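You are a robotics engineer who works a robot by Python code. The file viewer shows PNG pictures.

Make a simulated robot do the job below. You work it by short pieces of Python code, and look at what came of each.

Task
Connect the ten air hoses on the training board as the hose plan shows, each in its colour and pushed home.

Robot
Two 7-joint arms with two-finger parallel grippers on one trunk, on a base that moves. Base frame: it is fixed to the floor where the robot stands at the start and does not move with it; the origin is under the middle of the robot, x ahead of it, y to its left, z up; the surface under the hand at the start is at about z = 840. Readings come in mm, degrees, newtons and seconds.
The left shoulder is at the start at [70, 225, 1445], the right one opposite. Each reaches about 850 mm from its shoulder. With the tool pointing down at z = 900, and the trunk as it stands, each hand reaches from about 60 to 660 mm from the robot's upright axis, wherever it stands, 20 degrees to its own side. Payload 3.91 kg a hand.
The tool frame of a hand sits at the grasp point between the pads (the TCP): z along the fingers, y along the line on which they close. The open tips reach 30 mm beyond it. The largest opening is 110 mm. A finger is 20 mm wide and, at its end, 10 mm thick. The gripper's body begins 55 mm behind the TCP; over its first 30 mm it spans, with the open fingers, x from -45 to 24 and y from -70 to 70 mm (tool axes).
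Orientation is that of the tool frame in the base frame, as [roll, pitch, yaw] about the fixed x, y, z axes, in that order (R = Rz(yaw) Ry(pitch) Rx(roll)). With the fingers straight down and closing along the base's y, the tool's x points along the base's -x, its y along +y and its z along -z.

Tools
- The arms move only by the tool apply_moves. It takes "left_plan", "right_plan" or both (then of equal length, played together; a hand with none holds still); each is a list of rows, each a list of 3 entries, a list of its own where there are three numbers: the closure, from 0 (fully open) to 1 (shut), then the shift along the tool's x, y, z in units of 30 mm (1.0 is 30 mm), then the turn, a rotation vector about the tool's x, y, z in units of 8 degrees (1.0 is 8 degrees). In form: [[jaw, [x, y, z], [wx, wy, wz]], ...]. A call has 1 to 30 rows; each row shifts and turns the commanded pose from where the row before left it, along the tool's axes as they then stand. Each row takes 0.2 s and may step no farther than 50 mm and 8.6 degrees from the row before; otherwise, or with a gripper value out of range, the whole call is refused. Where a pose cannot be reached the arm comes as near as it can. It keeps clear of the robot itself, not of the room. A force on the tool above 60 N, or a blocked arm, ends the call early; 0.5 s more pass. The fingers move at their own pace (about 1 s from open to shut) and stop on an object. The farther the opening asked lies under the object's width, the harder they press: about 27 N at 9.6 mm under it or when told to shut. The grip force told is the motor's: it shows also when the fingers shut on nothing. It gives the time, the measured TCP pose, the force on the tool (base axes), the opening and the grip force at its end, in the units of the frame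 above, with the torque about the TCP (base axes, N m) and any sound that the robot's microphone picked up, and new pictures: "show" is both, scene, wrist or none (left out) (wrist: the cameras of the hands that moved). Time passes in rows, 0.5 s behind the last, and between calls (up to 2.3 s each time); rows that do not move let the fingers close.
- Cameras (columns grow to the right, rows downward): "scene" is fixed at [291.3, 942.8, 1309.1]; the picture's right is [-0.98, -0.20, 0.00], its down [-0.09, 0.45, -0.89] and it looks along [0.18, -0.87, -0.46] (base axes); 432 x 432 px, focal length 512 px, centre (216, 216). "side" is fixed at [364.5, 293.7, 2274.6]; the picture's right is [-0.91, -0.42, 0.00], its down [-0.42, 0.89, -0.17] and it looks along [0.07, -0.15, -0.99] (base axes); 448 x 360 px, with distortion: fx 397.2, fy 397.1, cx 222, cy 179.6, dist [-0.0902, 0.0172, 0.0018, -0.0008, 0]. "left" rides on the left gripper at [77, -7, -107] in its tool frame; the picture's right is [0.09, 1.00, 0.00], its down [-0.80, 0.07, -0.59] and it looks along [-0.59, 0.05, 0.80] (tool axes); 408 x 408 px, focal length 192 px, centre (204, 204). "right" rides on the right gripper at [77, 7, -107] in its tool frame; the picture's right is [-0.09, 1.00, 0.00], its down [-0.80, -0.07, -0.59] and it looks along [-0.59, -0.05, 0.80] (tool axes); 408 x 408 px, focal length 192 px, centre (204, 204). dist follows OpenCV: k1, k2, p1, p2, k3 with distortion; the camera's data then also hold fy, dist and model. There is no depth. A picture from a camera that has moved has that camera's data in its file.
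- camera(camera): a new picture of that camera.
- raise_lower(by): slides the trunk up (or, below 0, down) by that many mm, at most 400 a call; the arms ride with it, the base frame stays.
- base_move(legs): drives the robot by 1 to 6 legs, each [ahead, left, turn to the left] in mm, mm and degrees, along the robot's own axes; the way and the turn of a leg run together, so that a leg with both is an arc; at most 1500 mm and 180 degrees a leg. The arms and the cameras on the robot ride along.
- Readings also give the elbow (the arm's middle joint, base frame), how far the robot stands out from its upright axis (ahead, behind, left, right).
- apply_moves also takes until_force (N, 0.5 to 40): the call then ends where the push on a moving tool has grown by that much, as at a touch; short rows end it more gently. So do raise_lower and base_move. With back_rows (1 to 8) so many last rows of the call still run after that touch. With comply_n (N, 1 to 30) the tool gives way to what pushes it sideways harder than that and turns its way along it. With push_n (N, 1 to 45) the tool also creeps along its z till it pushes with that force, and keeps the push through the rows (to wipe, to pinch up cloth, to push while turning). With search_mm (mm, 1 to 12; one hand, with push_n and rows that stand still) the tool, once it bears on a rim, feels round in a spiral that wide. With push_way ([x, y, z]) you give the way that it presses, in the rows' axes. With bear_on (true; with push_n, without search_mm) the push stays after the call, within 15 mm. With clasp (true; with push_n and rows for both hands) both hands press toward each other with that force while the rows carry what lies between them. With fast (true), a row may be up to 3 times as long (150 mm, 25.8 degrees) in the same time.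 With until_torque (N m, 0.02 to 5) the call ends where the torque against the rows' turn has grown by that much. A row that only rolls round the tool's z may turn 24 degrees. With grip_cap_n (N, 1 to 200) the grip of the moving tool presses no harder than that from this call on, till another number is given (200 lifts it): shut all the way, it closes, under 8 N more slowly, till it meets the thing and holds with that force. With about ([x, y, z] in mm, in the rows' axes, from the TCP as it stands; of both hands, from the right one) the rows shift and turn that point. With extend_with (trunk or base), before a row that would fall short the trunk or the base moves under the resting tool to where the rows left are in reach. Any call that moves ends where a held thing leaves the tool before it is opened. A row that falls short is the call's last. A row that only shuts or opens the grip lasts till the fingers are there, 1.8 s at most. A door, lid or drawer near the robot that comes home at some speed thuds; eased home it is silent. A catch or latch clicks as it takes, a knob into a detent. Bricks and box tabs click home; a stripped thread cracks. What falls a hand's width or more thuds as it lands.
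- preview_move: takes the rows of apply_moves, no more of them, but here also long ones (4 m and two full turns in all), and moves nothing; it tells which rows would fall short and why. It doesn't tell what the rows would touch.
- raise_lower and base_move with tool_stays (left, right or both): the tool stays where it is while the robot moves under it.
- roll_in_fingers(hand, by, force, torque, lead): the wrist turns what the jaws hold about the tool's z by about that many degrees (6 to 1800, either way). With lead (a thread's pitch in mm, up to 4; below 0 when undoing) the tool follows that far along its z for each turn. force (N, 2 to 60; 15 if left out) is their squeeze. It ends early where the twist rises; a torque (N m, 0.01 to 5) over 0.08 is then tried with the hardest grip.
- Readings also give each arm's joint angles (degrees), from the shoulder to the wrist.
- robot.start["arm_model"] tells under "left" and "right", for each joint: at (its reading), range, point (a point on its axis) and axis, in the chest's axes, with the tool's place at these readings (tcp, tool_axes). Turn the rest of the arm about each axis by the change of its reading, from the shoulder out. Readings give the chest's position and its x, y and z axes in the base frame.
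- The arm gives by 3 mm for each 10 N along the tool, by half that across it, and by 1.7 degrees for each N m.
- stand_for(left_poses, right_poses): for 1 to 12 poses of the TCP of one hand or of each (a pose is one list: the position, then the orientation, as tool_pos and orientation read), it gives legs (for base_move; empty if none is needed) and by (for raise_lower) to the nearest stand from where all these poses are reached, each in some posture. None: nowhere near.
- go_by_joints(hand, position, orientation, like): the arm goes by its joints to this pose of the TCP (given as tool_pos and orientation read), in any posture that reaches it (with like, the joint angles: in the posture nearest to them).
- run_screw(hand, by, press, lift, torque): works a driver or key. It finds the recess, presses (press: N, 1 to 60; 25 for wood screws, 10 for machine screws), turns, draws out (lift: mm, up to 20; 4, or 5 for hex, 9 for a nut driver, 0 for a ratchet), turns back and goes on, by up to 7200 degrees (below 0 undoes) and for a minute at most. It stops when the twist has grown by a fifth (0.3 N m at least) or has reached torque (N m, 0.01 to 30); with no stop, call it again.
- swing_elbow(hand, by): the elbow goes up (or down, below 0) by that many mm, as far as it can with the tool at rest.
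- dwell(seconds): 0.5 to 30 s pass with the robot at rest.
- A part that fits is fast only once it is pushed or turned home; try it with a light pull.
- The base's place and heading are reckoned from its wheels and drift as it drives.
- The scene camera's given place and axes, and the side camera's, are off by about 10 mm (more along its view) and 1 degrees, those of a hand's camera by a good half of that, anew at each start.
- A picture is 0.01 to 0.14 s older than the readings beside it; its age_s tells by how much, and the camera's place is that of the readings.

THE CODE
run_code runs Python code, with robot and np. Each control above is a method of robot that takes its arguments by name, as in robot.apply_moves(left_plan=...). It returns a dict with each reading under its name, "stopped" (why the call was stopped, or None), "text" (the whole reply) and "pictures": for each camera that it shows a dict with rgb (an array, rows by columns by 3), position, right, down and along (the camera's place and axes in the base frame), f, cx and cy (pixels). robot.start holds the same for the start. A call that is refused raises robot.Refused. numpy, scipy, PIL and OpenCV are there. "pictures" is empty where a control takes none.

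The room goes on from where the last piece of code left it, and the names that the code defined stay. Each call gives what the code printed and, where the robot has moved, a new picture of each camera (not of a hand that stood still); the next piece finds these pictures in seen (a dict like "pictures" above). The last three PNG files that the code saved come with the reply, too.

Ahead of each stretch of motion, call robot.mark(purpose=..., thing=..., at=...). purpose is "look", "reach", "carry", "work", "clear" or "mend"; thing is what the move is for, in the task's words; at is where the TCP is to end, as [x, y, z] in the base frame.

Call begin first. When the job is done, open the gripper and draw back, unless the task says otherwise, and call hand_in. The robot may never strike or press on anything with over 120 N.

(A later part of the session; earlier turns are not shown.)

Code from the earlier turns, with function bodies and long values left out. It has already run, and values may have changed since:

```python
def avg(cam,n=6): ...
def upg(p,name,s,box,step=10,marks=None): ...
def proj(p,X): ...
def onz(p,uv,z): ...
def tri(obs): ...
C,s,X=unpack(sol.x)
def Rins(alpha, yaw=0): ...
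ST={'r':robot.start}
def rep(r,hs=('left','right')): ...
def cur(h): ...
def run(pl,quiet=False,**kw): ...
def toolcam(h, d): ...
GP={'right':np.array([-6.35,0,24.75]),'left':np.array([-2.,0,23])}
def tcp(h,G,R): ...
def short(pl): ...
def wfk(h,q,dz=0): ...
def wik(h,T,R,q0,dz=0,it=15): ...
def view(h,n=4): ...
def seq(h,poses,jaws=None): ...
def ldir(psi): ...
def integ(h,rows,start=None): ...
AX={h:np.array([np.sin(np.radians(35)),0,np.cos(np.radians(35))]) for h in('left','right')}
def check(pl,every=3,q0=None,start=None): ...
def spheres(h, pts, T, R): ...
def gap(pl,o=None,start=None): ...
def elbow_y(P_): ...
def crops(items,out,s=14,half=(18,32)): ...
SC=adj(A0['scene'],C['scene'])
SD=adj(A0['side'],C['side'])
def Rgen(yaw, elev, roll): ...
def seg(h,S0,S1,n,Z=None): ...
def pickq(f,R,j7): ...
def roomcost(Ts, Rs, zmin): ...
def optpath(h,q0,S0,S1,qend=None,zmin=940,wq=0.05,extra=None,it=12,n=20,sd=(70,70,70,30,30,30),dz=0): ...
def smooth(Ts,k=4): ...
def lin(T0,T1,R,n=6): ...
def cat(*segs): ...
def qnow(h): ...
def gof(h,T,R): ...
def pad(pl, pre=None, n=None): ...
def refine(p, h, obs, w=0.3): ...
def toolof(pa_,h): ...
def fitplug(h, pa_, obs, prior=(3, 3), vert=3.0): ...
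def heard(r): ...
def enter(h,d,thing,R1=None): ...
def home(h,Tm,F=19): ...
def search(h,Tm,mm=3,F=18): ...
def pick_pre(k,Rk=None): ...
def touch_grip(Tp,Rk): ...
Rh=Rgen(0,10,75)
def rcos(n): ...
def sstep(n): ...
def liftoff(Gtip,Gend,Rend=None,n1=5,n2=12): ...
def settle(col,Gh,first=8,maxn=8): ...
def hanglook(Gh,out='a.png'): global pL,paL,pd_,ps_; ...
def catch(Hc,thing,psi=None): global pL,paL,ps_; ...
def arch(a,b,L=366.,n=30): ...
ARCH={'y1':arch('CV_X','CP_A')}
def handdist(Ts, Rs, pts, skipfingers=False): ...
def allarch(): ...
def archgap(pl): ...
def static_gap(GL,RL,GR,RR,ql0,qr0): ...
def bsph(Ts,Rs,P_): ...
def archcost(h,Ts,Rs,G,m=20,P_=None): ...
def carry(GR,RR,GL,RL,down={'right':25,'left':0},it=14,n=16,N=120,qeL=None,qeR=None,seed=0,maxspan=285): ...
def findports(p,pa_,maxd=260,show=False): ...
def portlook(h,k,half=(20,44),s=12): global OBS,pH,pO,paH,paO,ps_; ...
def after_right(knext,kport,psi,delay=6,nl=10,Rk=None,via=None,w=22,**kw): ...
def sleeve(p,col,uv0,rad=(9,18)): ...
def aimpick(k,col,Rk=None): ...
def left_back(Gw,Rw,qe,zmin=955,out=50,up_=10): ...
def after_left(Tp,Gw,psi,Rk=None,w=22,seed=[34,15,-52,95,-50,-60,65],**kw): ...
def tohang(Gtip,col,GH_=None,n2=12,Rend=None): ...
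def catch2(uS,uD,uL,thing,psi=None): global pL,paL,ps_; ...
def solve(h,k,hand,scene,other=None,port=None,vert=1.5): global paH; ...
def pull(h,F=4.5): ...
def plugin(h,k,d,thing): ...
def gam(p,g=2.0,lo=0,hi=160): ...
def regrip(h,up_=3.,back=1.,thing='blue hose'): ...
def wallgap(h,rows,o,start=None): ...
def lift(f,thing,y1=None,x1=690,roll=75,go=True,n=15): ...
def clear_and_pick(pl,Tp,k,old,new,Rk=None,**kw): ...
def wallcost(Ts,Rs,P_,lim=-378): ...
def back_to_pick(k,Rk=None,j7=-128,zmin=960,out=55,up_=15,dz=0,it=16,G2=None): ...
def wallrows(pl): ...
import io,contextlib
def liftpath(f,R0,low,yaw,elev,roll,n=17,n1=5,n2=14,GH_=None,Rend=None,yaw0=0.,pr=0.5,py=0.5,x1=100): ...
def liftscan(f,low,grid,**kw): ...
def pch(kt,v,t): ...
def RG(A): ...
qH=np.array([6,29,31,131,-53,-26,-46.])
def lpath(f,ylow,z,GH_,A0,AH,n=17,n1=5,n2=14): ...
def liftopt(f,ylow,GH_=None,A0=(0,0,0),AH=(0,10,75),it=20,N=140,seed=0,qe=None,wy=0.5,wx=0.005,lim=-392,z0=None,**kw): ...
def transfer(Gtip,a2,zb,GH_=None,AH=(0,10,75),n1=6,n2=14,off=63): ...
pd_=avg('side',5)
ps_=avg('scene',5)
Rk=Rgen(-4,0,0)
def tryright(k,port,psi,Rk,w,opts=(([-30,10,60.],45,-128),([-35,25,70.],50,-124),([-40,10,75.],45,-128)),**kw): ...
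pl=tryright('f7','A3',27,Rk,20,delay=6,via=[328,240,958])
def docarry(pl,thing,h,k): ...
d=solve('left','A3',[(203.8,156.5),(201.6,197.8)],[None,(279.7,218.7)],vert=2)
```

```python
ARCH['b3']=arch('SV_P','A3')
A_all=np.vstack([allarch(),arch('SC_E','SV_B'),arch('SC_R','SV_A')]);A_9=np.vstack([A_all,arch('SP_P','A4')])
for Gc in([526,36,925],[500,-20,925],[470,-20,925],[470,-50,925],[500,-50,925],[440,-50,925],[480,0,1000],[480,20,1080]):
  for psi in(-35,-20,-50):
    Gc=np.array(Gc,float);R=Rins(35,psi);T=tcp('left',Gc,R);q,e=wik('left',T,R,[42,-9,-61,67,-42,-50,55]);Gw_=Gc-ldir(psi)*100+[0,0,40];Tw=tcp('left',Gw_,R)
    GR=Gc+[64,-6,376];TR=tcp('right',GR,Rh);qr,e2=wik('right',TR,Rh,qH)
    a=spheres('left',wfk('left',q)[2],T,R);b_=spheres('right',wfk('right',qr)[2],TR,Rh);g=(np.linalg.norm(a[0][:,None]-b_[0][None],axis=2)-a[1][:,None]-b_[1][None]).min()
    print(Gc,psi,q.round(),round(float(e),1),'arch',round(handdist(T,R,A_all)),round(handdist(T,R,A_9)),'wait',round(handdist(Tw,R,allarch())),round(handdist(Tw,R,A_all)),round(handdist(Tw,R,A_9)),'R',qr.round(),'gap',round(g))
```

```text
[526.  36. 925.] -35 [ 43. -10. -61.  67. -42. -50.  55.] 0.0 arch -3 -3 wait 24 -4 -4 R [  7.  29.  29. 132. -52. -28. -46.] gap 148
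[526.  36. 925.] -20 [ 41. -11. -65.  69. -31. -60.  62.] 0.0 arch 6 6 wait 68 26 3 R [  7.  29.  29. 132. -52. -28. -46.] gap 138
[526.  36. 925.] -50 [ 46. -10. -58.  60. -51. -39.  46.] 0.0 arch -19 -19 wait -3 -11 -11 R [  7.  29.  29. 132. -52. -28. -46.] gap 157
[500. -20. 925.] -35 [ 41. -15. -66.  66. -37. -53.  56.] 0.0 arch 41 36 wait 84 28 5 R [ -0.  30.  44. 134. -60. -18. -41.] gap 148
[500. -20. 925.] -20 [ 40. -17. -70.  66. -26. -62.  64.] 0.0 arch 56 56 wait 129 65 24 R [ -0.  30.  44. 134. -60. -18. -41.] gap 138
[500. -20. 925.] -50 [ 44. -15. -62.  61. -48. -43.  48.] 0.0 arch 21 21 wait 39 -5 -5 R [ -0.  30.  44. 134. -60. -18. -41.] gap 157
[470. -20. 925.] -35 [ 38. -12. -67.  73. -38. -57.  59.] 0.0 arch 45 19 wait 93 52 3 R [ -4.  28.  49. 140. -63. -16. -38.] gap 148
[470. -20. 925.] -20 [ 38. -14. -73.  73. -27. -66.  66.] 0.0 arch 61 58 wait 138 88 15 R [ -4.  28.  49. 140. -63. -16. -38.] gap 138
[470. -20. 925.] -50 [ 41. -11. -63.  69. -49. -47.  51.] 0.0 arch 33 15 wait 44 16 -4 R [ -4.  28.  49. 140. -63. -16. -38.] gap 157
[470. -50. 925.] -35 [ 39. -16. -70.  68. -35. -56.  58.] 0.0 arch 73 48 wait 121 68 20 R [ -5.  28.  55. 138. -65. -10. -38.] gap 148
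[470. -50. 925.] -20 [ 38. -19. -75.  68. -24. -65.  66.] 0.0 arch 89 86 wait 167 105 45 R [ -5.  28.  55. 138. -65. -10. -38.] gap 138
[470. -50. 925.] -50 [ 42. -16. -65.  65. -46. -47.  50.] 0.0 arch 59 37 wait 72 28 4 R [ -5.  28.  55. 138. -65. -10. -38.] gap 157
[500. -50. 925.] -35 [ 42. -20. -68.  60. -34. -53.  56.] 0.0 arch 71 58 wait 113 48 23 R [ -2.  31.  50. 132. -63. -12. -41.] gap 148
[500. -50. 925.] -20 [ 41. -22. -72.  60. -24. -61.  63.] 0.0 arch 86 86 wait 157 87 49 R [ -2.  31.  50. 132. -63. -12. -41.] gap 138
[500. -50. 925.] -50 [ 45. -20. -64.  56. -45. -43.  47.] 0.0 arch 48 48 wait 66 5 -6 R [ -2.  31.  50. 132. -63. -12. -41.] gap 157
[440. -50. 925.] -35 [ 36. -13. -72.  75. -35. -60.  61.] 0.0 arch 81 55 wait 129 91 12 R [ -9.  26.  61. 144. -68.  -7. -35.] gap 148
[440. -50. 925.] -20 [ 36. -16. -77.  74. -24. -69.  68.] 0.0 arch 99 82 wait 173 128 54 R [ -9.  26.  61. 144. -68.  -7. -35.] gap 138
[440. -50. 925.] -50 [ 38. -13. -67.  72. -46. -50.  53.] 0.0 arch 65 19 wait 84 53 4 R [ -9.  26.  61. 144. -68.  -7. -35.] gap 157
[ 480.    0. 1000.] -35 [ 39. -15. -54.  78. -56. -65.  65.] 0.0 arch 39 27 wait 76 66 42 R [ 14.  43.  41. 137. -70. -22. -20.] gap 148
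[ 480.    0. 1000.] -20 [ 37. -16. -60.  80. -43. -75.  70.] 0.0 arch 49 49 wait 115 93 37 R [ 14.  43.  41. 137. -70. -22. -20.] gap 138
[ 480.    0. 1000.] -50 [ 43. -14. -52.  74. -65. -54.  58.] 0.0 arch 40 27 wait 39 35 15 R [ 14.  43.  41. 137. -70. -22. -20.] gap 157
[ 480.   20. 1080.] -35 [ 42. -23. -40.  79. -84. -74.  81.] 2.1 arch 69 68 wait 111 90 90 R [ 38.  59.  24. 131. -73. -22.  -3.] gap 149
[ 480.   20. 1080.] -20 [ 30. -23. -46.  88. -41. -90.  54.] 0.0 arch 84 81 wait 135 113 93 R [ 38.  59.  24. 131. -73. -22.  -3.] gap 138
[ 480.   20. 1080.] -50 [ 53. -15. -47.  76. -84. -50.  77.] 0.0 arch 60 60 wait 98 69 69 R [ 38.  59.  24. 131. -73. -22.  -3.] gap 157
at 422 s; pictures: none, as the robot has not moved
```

```python
Tp=aimpick('f7','r',Rk);print(Tp,cur('right')[0])
p,_=view('right',4);upg(p,'a.png',11,(165,155,240,240))
psiG=-30;Gw=np.array([440.,85,965])
pl,ok=after_left(Tp+[1,0,0],Gw,psiG,Rk=Rk,w=21)
```

```text
plug seen [ 758.66 -310.3   846.  ] was [ 758.51 -307.49  846.  ] size [11.75 23.75]
[ 741.77 -309.12  867.14] [ 731.8 -305.7  896.6]
cost 69.0 [  3. -63.  18.  -8. -11. -18.   2. -37.  13.  -0.  -5.  11.]
[[328, 243, 917], [316, 216, 958], [342, 165, 966], [391, 109, 972], [428, 89, 967], [440, 85, 965]]
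left end q [ 29.   1. -53.  97. -57. -67.  68.] min margin [91. 24. 69. 19. 27. 14. 66.] err 0.0 elbow y min 387 z min 1056 end elbow [ 110.  387. 1057.]
right end q [  17.   50.  -14.   48.  -13.   -8. -124.] min margin [ 76.  73. 133.  46.  70. 104.  48.] err 0.0 elbow y min -284 z min 1129 end elbow [ 260. -264. 1129.]
hose span (of 325) [669, 677, 642, 585, 528, 508]
gap 197
left to arches [-5, 0, 12, 15, 29, 29, 36, 52, 53, 49, 44, 40] tip 13
(12, 'every row is in reach')
at 422 s; pictures: scene, side, b.png, a.png
```

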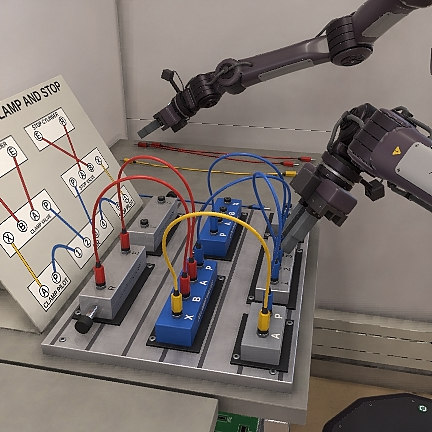

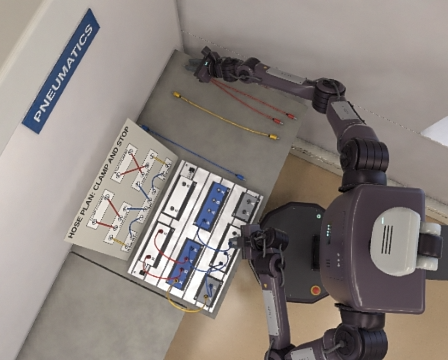

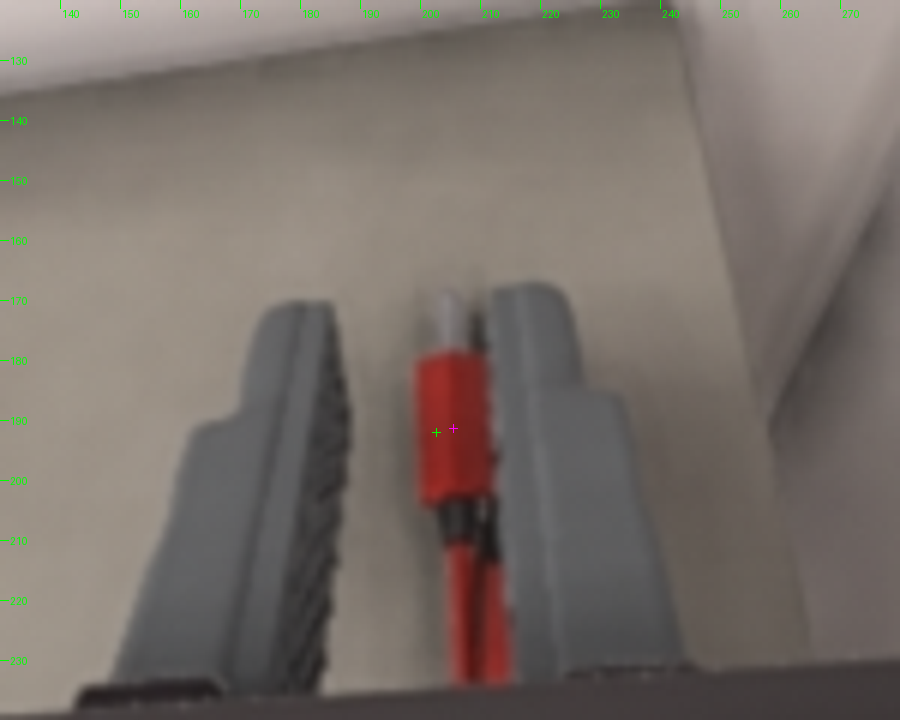

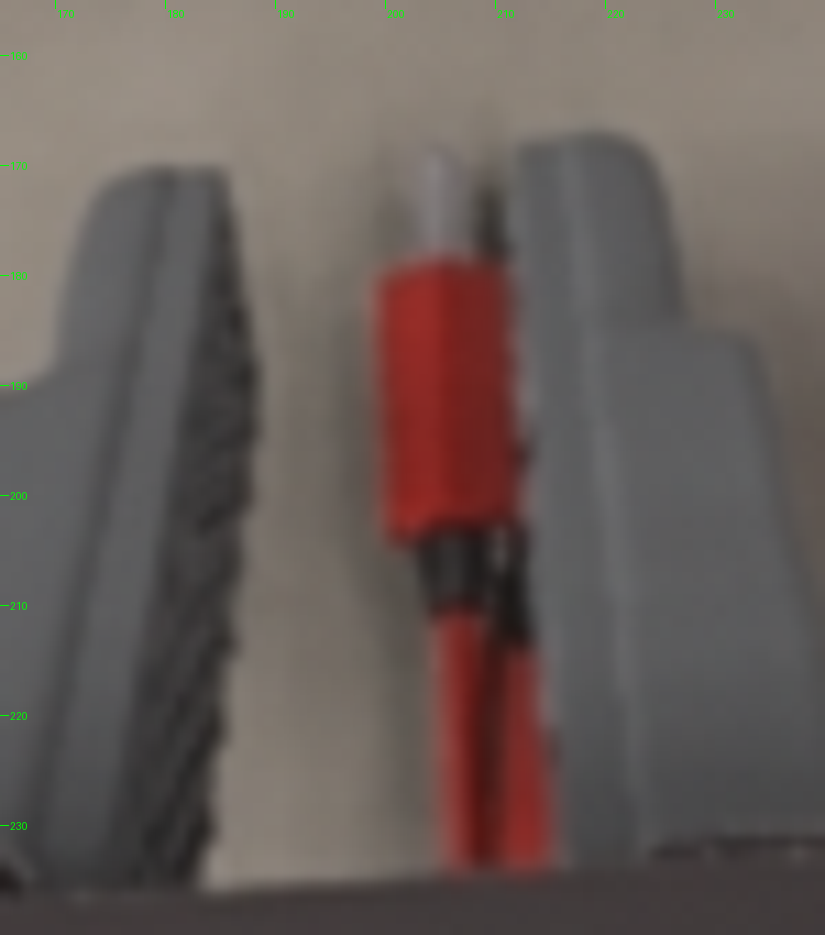

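```python
def handcam(h):
    T,R=cur(h);tc=toolcam(h,C[h]);return dict(tc,position=T+R@tc['position'],right=R@tc['right'],down=R@tc['down'],along=R@tc['along'])
def down_and_grip(pl,k,col,old,new,Rk,dx=0.):
    robot.mark(purpose='clear',thing=old,at=list(integ('left',pl['left_plan'])[-1][0]));r=run(pl)
    if r['stopped']: return
    p,_=view('right',4);pa=handcam('right');uv,sz=sleeve(p,col,(200,193));G1=onz(pa,uv,846.);Tp=tcp('right',G1,Rk)+Rk@AX['right']*dx;T=cur('right')[0]
    print('plug',G1,sz,'correction',Tp-T);upg(p,'b.png',8,(165,150,240,235),marks=[uv])
    if np.hypot(*(Tp-T)[:2])>4.5: return
    robot.mark(purpose='reach',thing=new,at=list(Tp));r=touch_grip(Tp,Rk)
    p,_=view('right',3);T,R=cur('right');upg(p,'a.png',8,(165,150,240,235),marks=proj(handcam('right'),np.array([T+R@(GP['right']+AX['right']*s) for s in(25.4,12.6,0,-12.6)])))
    X[k]=gof('right',T,R)
down_and_grip(pl,'f7','r','blue hose','red hose',Rk,dx=0.8)
```

```text
t 425.4 stopped None chest [-26.3, 112.5, 1313.4]
left pos=[419.5, 95.7, 983.7] orient=[-179.9, 34.9, 150.2] force=[-0.8, 0.2, 0.6] torque=[-0.02, 0.01, -0.01] width=39.9 force=0.1 joint =[28.1, 0.4, -52.3, 97.1, -57.5, -68.0, 67.9] elbow=[106.8, 389.2, 1055.0]
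right pos=[741.9, -308.6, 872.3] orient=[179.8, -54.7, -3.9] force=[0.7, 0.2, 0.9] torque=[0.0, 0.02, 0.03] width=20.4 force=0.2 joint =[16.3, 50.0, -14.2, 48.7, -12.8, -8.3, -123.2] elbow=[258.6, -265.3, 1130.3]
  | left joints allow a turn about the tool's z of: [330.0, -110.0]
  | right joints allow a turn about the tool's z of: [360.0, -130.0]
plug [ 758.43 -310.11  846.  ] [13.5 27. ] correction [ 0.43 -0.39 -5.16]
t 428.1 stopped None chest [-27.3, 112.3, 1312.8]
right pos=[742.8, -308.6, 865.8] orient=[180.0, -55.4, -4.2] force=[-1.1, -0.7, 2.4] torque=[0.02, -0.05, 0.02] width=12.8 force=26.7 joint =[17.5, 48.9, -15.2, 46.1, -11.8, -6.5, -124.1] elbow=[261.8, -259.0, 1125.4]
  | right joints allow a turn about the tool's z of: [360.0, -130.0]
  | a touch in row 6; it went on from row 7
at 428 s; pictures: scene, right, left, side, b.png, a.png
```

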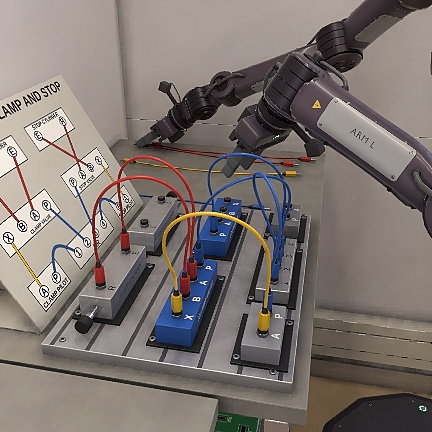

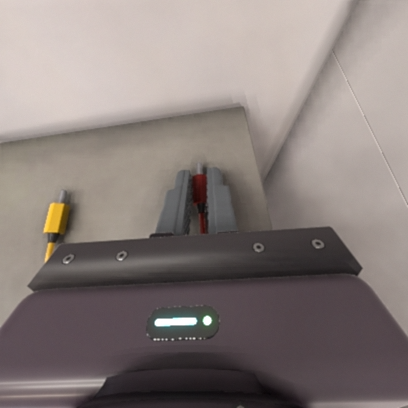

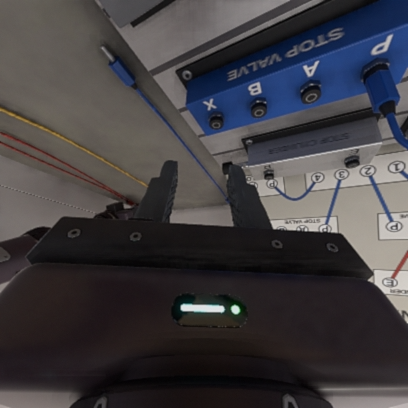

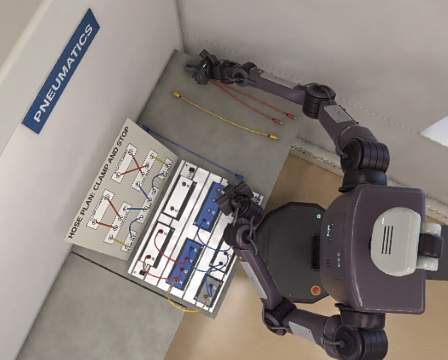

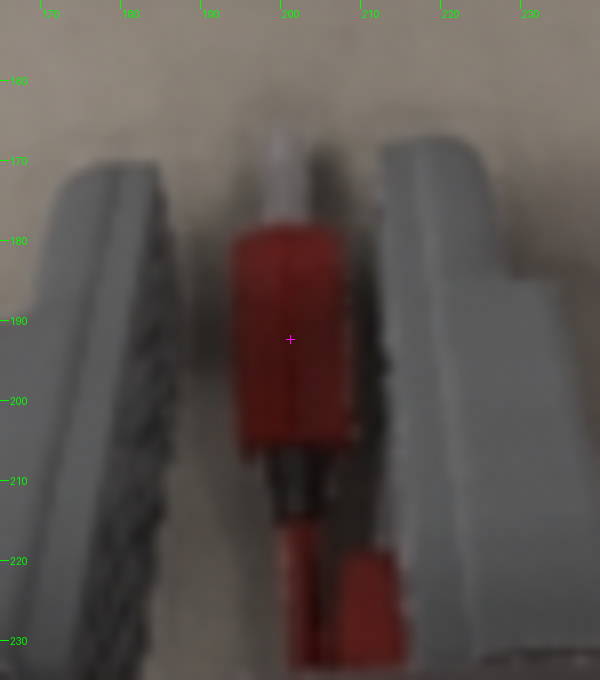

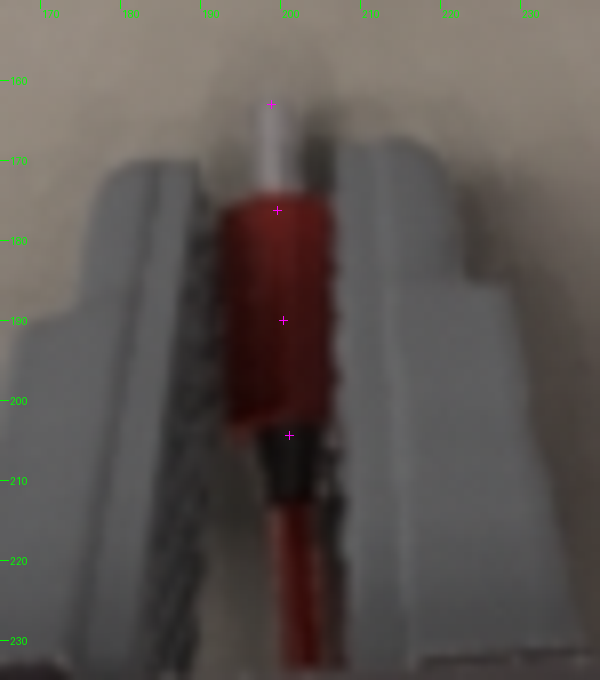

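```python
f=X['f7'].copy();S_=[liftopt(f,-268,A0=(-4,0,0),seed=s,wy=0.1,z0=[-10,5,10,-12,10,35,0,30,0,0,0,0,0],n2=18) for s in(0,1)]
```

```text
cost 42.0 [-16.  -0.  -9.  -9.   9.  25.  31.  30.   3.   5.  -5.   3.  -4.]
elbow [-332. -355. -373. -379. -372. -370. -379. -383. -375. -374. -375. -376. -382. -384. -375. -355. -327. -295. -269. -257. -255.] 
arm [-353. -354. -350. -349. -339. -336. -350. -363. -386. -389. -391. -391. -390. -376. -351. -326. -296. -265. -242. -231. -230.] 
hand [-379. -377. -365. -342. -323. -321. -331. -345. -354. -356. -356. -356. -353. -336. -305. -265. -224. -187. -161. -149. -147.]
G [[770.0, -278.0, 1100.0], [717.0, -275.0, 1224.0], [682.0, -275.0, 1247.0], [660.0, -189.0, 1302.0], [592.0, 25.0, 1302.0]] A [[-16.0, -0.0, -9.0], [-9.0, 9.0, 25.0], [-11.0, 12.0, 37.0]] q [[24.0, 61.0, -4.0, 81.0, -37.0, -52.0, -107.0], [7.0, 54.0, 40.0, 93.0, -59.0, -29.0, -90.0], [10.0, 52.0, 43.0, 112.0, -70.0, -33.0, -64.0], [10.0, 25.0, 31.0, 131.0, -58.0, -28.0, -48.0]]
cost 42.0 [-15.  -1. -11.  -9.  10.  27.  36.  31.   3.  11.  -4.   0.  -2.]
elbow [-332. -355. -372. -377. -369. -366. -377. -382. -373. -372. -373. -374. -380. -383. -376. -358. -330. -297. -271. -258. -256.] 
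arm [-353. -354. -350. -348. -336. -333. -348. -365. -388. -392. -394. -394. -393. -381. -355. -330. -300. -268. -244. -232. -231.] 
hand [-379. -377. -364. -342. -323. -320. -331. -346. -356. -357. -357. -357. -354. -339. -313. -273. -230. -190. -162. -149. -147.]
G [[775.0, -278.0, 1100.0], [718.0, -275.0, 1224.0], [683.0, -275.0, 1247.0], [666.0, -189.0, 1302.0], [592.0, 25.0, 1302.0]] A [[-15.0, -1.0, -11.0], [-9.0, 10.0, 27.0], [-10.0, 10.0, 39.0]] q [[26.0, 60.0, -5.0, 79.0, -37.0, -52.0, -110.0], [7.0, 53.0, 41.0, 93.0, -58.0, -28.0, -91.0], [12.0, 53.0, 42.0, 109.0, -71.0, -31.0, -62.0], [10.0, 26.0, 31.0, 131.0, -57.0, -28.0, -47.0]]
at 428 s; pictures: none, as the robot has not moved
```

```python
def dolift(psl,thing,n=17):
    pl=seq('right',psl[:n]);o=check(pl);ey=elbow_y(np.array([x[2] for x in o['right']])).min();pv=short(pl);print('elbow',ey.round(),'gap',min(gap(pl,o)),pv)
    if ey<-400 or 'every row' not in pv[1]: return
    robot.mark(purpose='carry',thing=thing,at=list(psl[-1][0]));r=run(pl)
    for k in range(3): robot.camera(camera='side')
    global ps_,pd_
    ps_=avg('scene',2);pd_=avg('side',2);g=gof('right',*cur('right'))+[-98,5,0];g[2]=865
    crops([(ps_,SC,g[None]),(pd_,SD,g[None])],'a.png',s=9,half=(40,30));print(g,proj(SC,g),proj(SD,g))
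psl,zb=S_[0];dolift(psl,'red hose')
```

```text
right end q [  7.  54.  40.  93. -59. -29. -90.] min margin [ 73.  74. 107.  48.  25.  63.  50.] err 0.0 elbow y min -310 z min 1131 end elbow [ 229. -301. 1150.]
elbow -384.0 gap 237 (17, 'every row is in reach')
t 431.9 stopped None chest [-27.1, 112.1, 1314.2]
right pos=[694.5, -282.1, 1239.9] orient=[-132.3, -55.1, -46.9] force=[-0.3, 0.2, -0.4] torque=[0.04, -0.01, -0.01] width=12.8 force=27.0 joint =[6.7, 54.8, 40.4, 92.6, -59.1, -28.4, -89.4] elbow=[226.3, -300.7, 1153.9]
  | right joints allow a turn about the tool's z of: [360.0, -100.0]
[ 617.38 -271.26  865.  ] [[189.08 146.6 ]] [[217.35  87.57]]
at 434 s; pictures: scene, right, side, a.png
```

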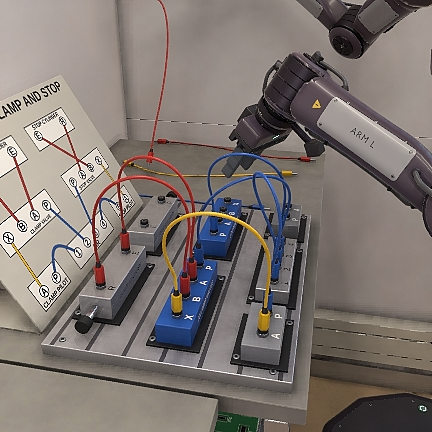

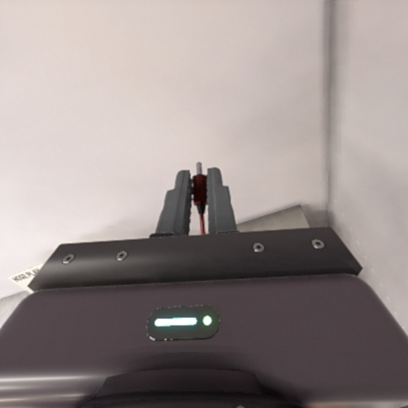

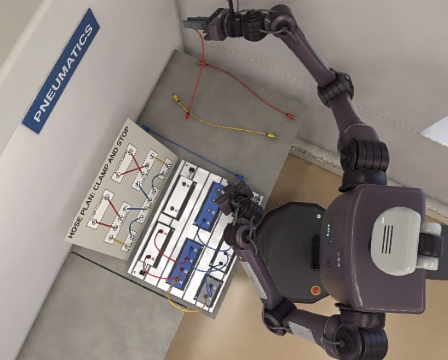

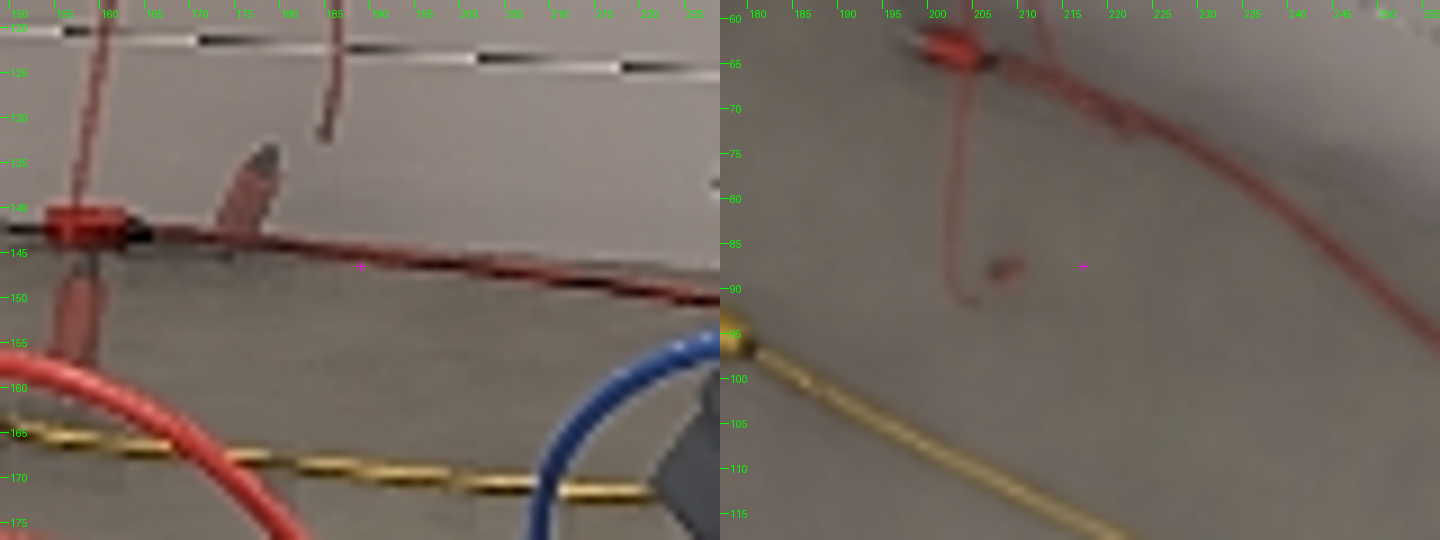

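```python
T,R=cur('right');pl=seq('right',[(T+d_,R) for d_ in np.array([[0,1,25],[-3,4,55],[-8,8,74],[-10,10,80]],float)])
robot.mark(purpose='carry',thing='red hose',at=list(T+[-10,10,80]));r=run(pl)
```

```text
t 435.2 stopped None chest [-26.4, 112.0, 1311.9]
right pos=[687.3, -272.3, 1320.1] orient=[-132.5, -55.2, -46.9] force=[-0.4, -0.9, -1.1] torque=[-0.02, -0.01, -0.02] width=12.8 force=26.8 joint =[17.3, 64.8, 35.1, 92.1, -68.9, -28.5, -77.0] elbow=[248.4, -313.6, 1204.3]
  | right joints allow a turn about the tool's z of: [260.0, -100.0]
  | heard: thud, thud, thud
at 435 s; pictures: scene, right, side
```

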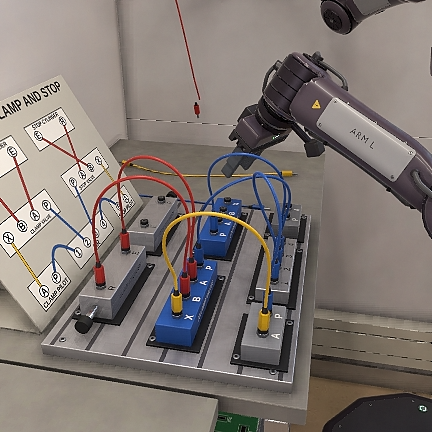

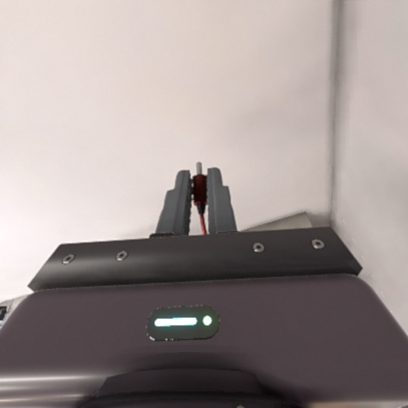

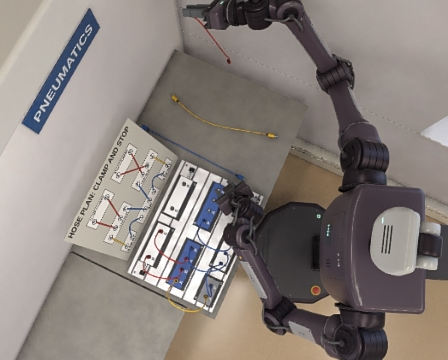

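```python
r=robot.dwell(seconds=6);ST['r']=r;print(r['text'][-300:])
pd_=avg('side',4);upg(pd_,'a.png',6,(150,20,380,220))
ps_=avg('scene',4);upg(ps_,'b.png',4,(100,60,432,340))
pL,paL=view('left',3);upg(gam(pL,1.6,0,200),'c.png',3,(0,0,408,260))
```

```text
7.1]
right_elbow: [250.6, -317.1, 1206.0]
trunk travel left (down, up): [-809.0, 131.0]
robot x, y, heading: [-30.4, 112.1, 19.8]
stands out: [581.0, 265.0, 288.0, 653.0]
chest position: [-26.6, 112.0, 1311.9]
chest axes: [[0.9408, 0.3389, -0.0032], [-0.3389, 0.9408, 0.0027], [0.0039, -0.0015, 1.0]]
at 448 s; pictures: scene, side, a.png, b.png, c.png
```

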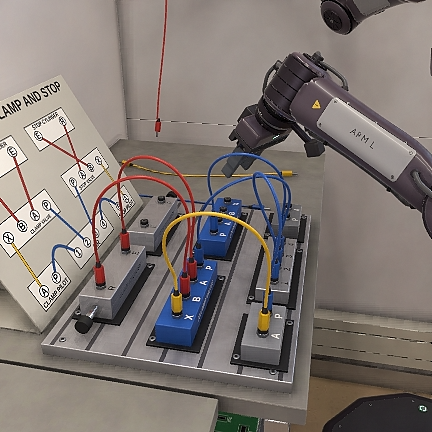

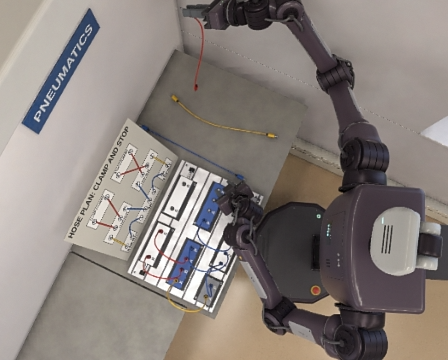

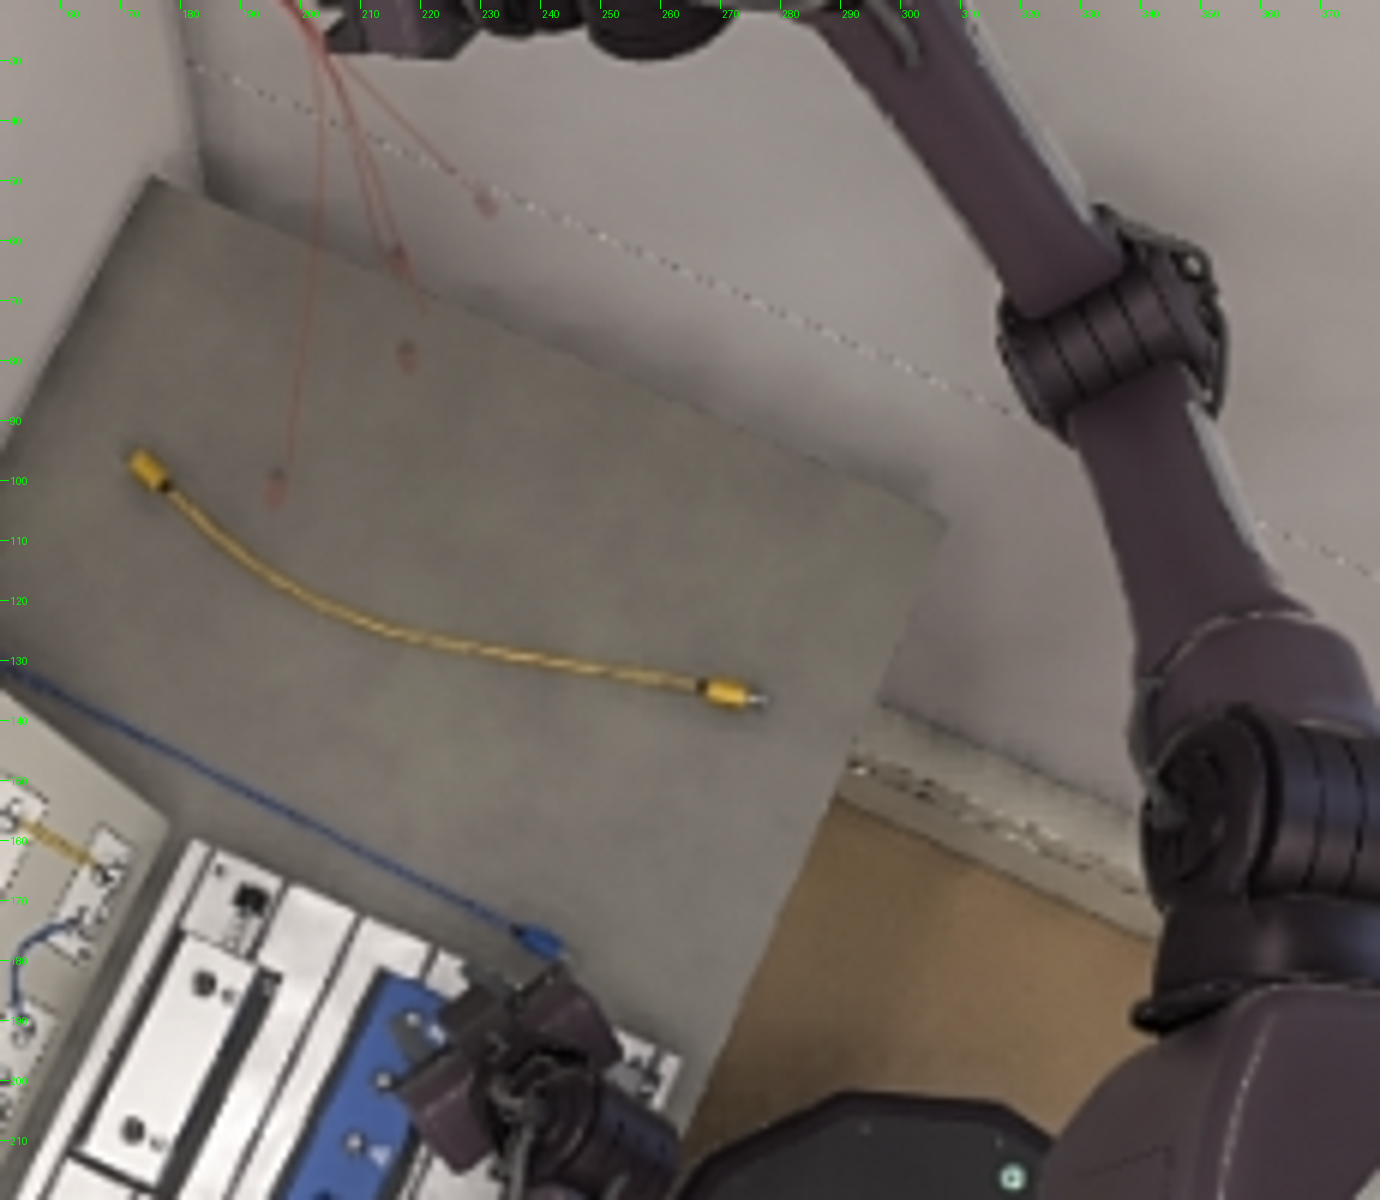

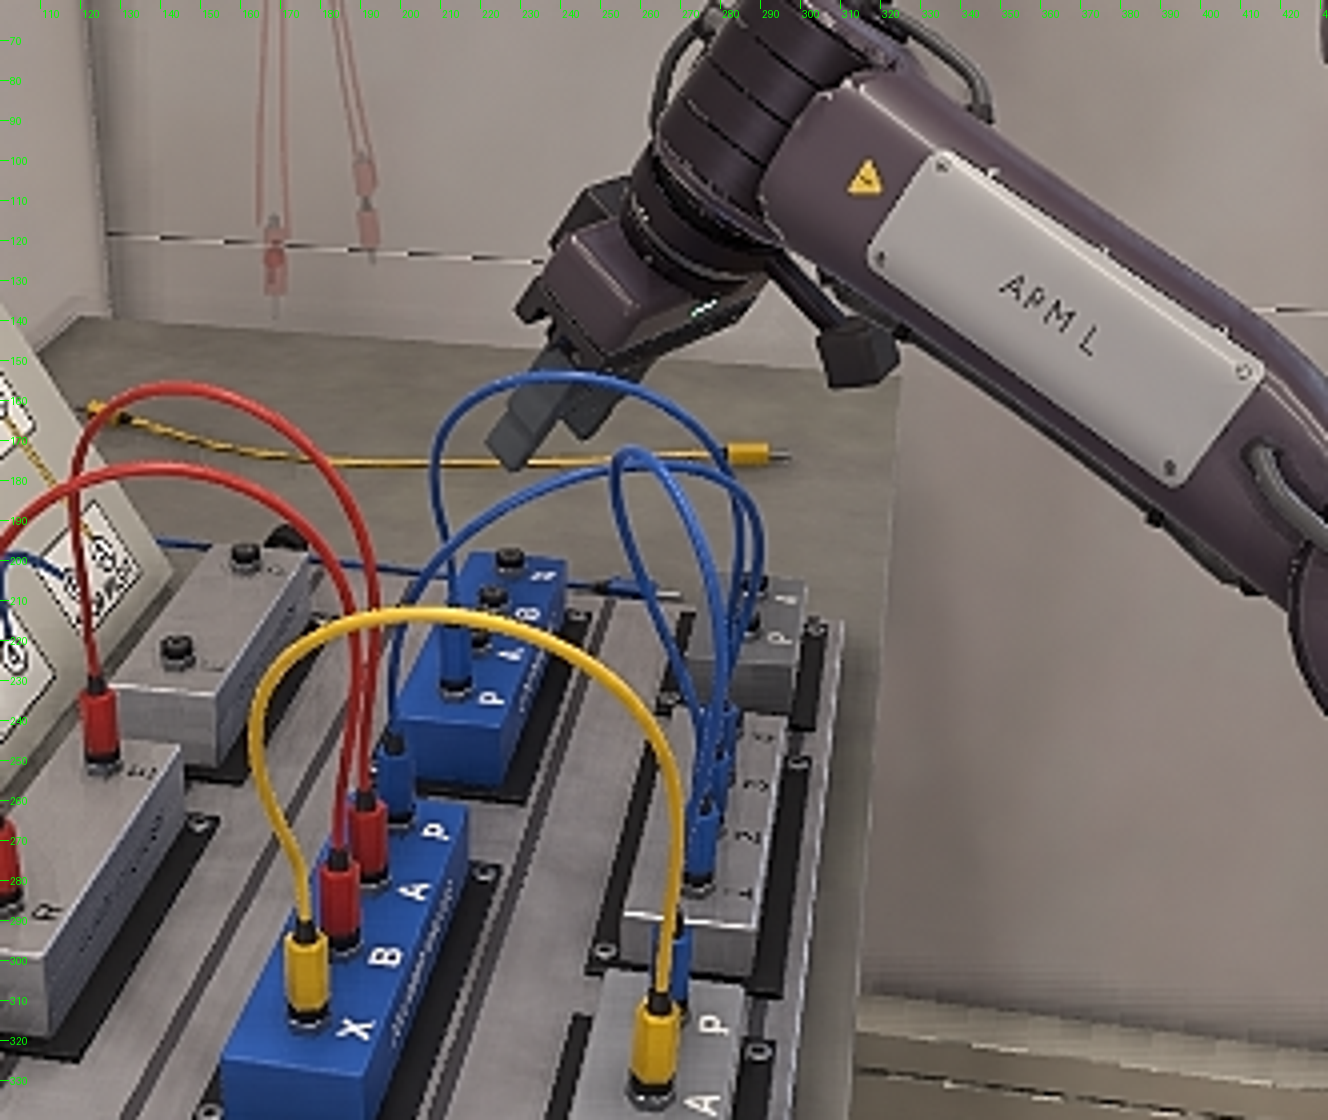

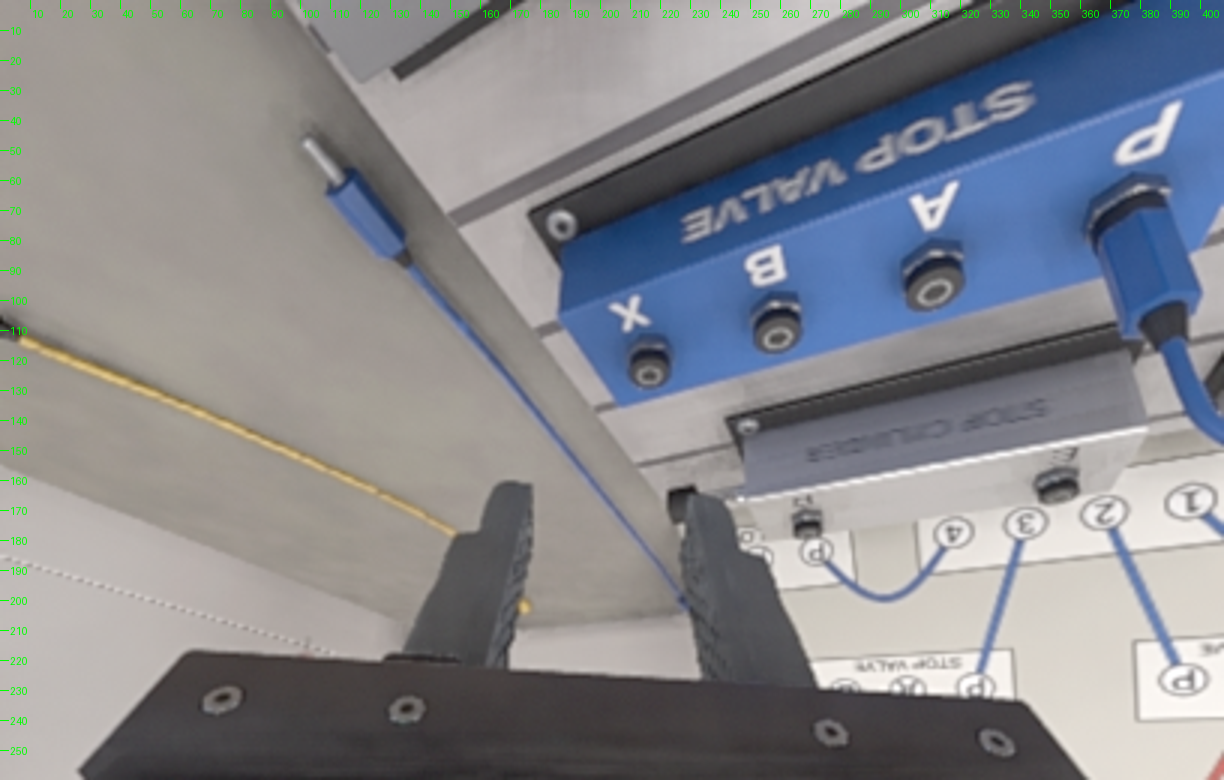

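```python
def swingwatch(box=(120,40,240,150),n=6):
    ims=np.array([robot.camera(camera='scene')['pictures']['scene']['rgb'][box[1]:box[3],box[0]:box[2]].astype(float) for k in range(n)])
    red=ims[...,0]-(ims[...,1]+ims[...,2])/2;out=[]
    for a in red:
        m=a>45;v,u=np.nonzero(m)
        if len(u): k=v>v.max()-8;out.append((round(u[k].mean()+box[0],1),int(v.max()+box[1])))
    return out
for i in range(3):
    r=robot.dwell(seconds=8);ST['r']=r;s_=swingwatch();print(r['t'],s_,heard(r))
    if np.ptp([a[0] for a in s_])<3: break
```

```text
458.4 [(np.float64(170.6), 133), (np.float64(182.5), 128), (np.float64(185.6), 112), (np.float64(178.1), 110), (np.float64(166.3), 129), (np.float64(162.5), 133)] []
467.9 [(np.float64(181.4), 118), (np.float64(179.1), 106), (np.float64(171.9), 120), (np.float64(167.5), 133), (np.float64(169.5), 132), (np.float64(176.8), 133)] []
477.4 [(np.float64(176.1), 106), (np.float64(171.0), 126), (np.float64(168.6), 133), (np.float64(172.5), 133), (np.float64(178.6), 130), (np.float64(179.0), 110)] []
at 479 s; pictures: scene, side
```

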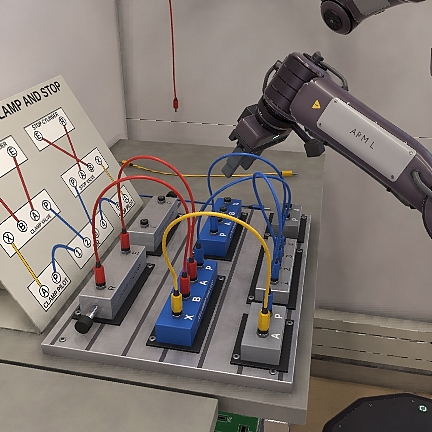

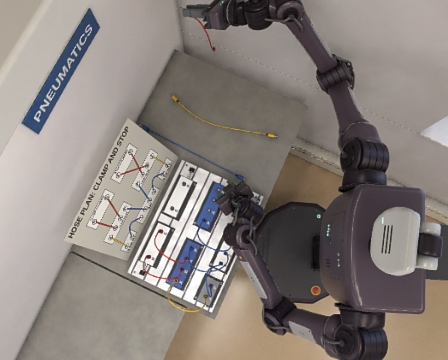

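```python
GH2=np.array([566.,-25,1352])
def transfer2(a2,GH_,AH=(0,10,75),n2=18,bulge=(0,0,0),bx=0):
    AH=np.array(AH,float);g2=gof('right',*cur('right'));u=rcos(n2);bl=(4*u*(1-u))[:,None];G=g2+np.outer(u,GH_-g2)+bl*np.array([bx,0,0]);A=a2+np.outer(u,AH-a2)+bl*np.array(bulge);Rs=RG(A)
    pl=seq('right',list(zip(G-Rs@GP['right'],Rs)));o=check(pl);print('gap',min(gap(pl,o)),'elbow',elbow_y(np.array([x[2] for x in o['right']])).min().round(),'wall',wallgap('right',pl['right_plan'],o['right']).round());return pl
for bulge,bx in(((0,0,0),0),((0,10,0),0),((0,15,10),20),((0,10,15),30)):
    pl=transfer2(zb[3:6],GH2,bulge=bulge,bx=bx)
```

```text
right end q [ 17.  32.  44. 133. -75. -22. -31.] min margin [ 83.  55. 102.  11.   5.  86.  94.] err 0.0 elbow y min -319 z min 1079 end elbow [ 250. -208. 1079.]
gap 212 elbow -392.0 wall -383.0
right end q [ 16.  33.  43. 133. -74. -22. -31.] min margin [78. 56. 98. 11. 10. 86. 94.] err 0.0 elbow y min -319 z min 1078 end elbow [ 247. -213. 1080.]
gap 214 elbow -392.0 wall -383.0
right end q [ 16.  33.  43. 133. -74. -22. -31.] min margin [79. 51. 99. 11. 10. 86. 92.] err 0.0 elbow y min -319 z min 1062 end elbow [ 247. -213. 1080.]
gap 208 elbow -392.0 wall -383.0
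right end q [ 17.  32.  43. 133. -75. -22. -31.] min margin [ 81.  51. 100.  11.   9.  86.  94.] err 0.0 elbow y min -319 z min 1067 end elbow [ 249. -210. 1079.]
gap 205 elbow -392.0 wall -384.0
at 479 s; pictures: none, as the robot has not moved
```

```python
pl=transfer2(zb[3:6],GH2,bulge=(0,10,0));print(short(pl))
robot.mark(purpose='carry',thing='red hose',at=list(tcp('right',GH2,Rh)));r=run(pl)
def swingwatch(n=6,G=None):
    out=[]
    for k in range(n):
        p=robot.camera(camera='scene')['pictures']['scene']['rgb'][40:152,150:250].astype(float);a=p[...,0]-(p[...,1]+p[...,2])/2;v,u=np.nonzero(a>45)
        if len(u): kk=v>v.max()-8;out.append((round(float(u[kk].mean())+150,1),int(v.max()+40)))
    return out
for i in range(2):
    r=robot.dwell(seconds=8);ST['r']=r;s_=swingwatch();print(r['t'],s_,heard(r))
```

```text
right end q [ 16.  33.  43. 133. -74. -22. -31.] min margin [78. 56. 98. 11. 10. 86. 94.] err 0.0 elbow y min -319 z min 1078 end elbow [ 247. -213. 1080.]
gap 214 elbow -392.0 wall -383.0
(18, 'every row is in reach')
t 485.5 stopped None chest [-27.7, 113.3, 1314.4]
right pos=[548.3, -45.2, 1354.6] orient=[-90.2, -18.3, -56.3] force=[0.3, -0.7, -0.8] torque=[-0.01, 0.0, -0.01] width=12.8 force=26.6 joint =[12.8, 34.9, 43.7, 133.4, -70.8, -20.3, -31.0] elbow=[235.6, -225.6, 1083.0]
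  | right joints allow a turn about the tool's z of: [200.0, -150.0]
493.6 [(207.9, 139), (205.4, 137), (207.5, 146), (211.9, 151), (214.0, 151), (211.1, 146)] []
503.1 [(212.0, 150), (210.3, 147), (208.0, 142), (207.4, 142), (209.1, 146), (211.0, 149)] []
at 505 s; pictures: scene, right, side
```

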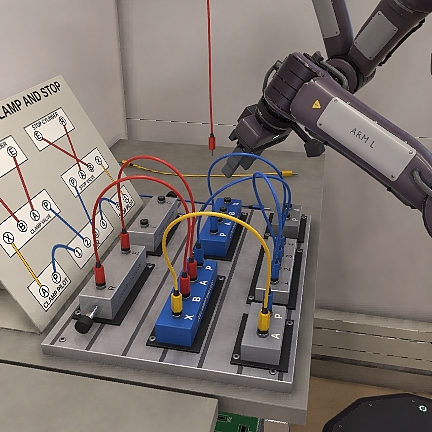

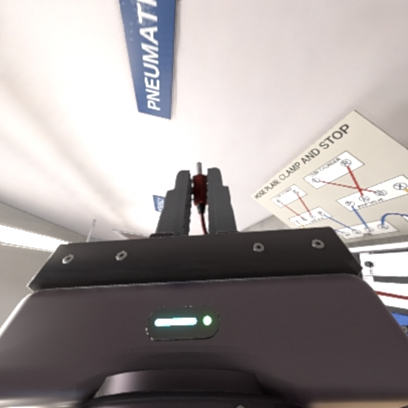

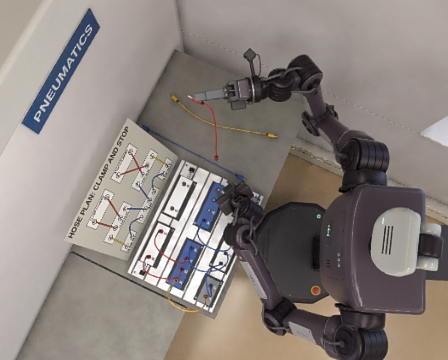

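```python
Gh=GH2+[-64,4,-376];settle('r',Gh,first=20,maxn=8);hanglook(Gh)
for nm,c in(('scene',SC),('side',SD),('left',paL)): print(nm,proj(c,Gh)[0].round(1))
```

```text
t 527.2 motion 2.5
scene [211.8 139.3]
side [217.9 150.1]
left [151.7 221.6]
at 527 s; pictures: scene, side, a.png
```

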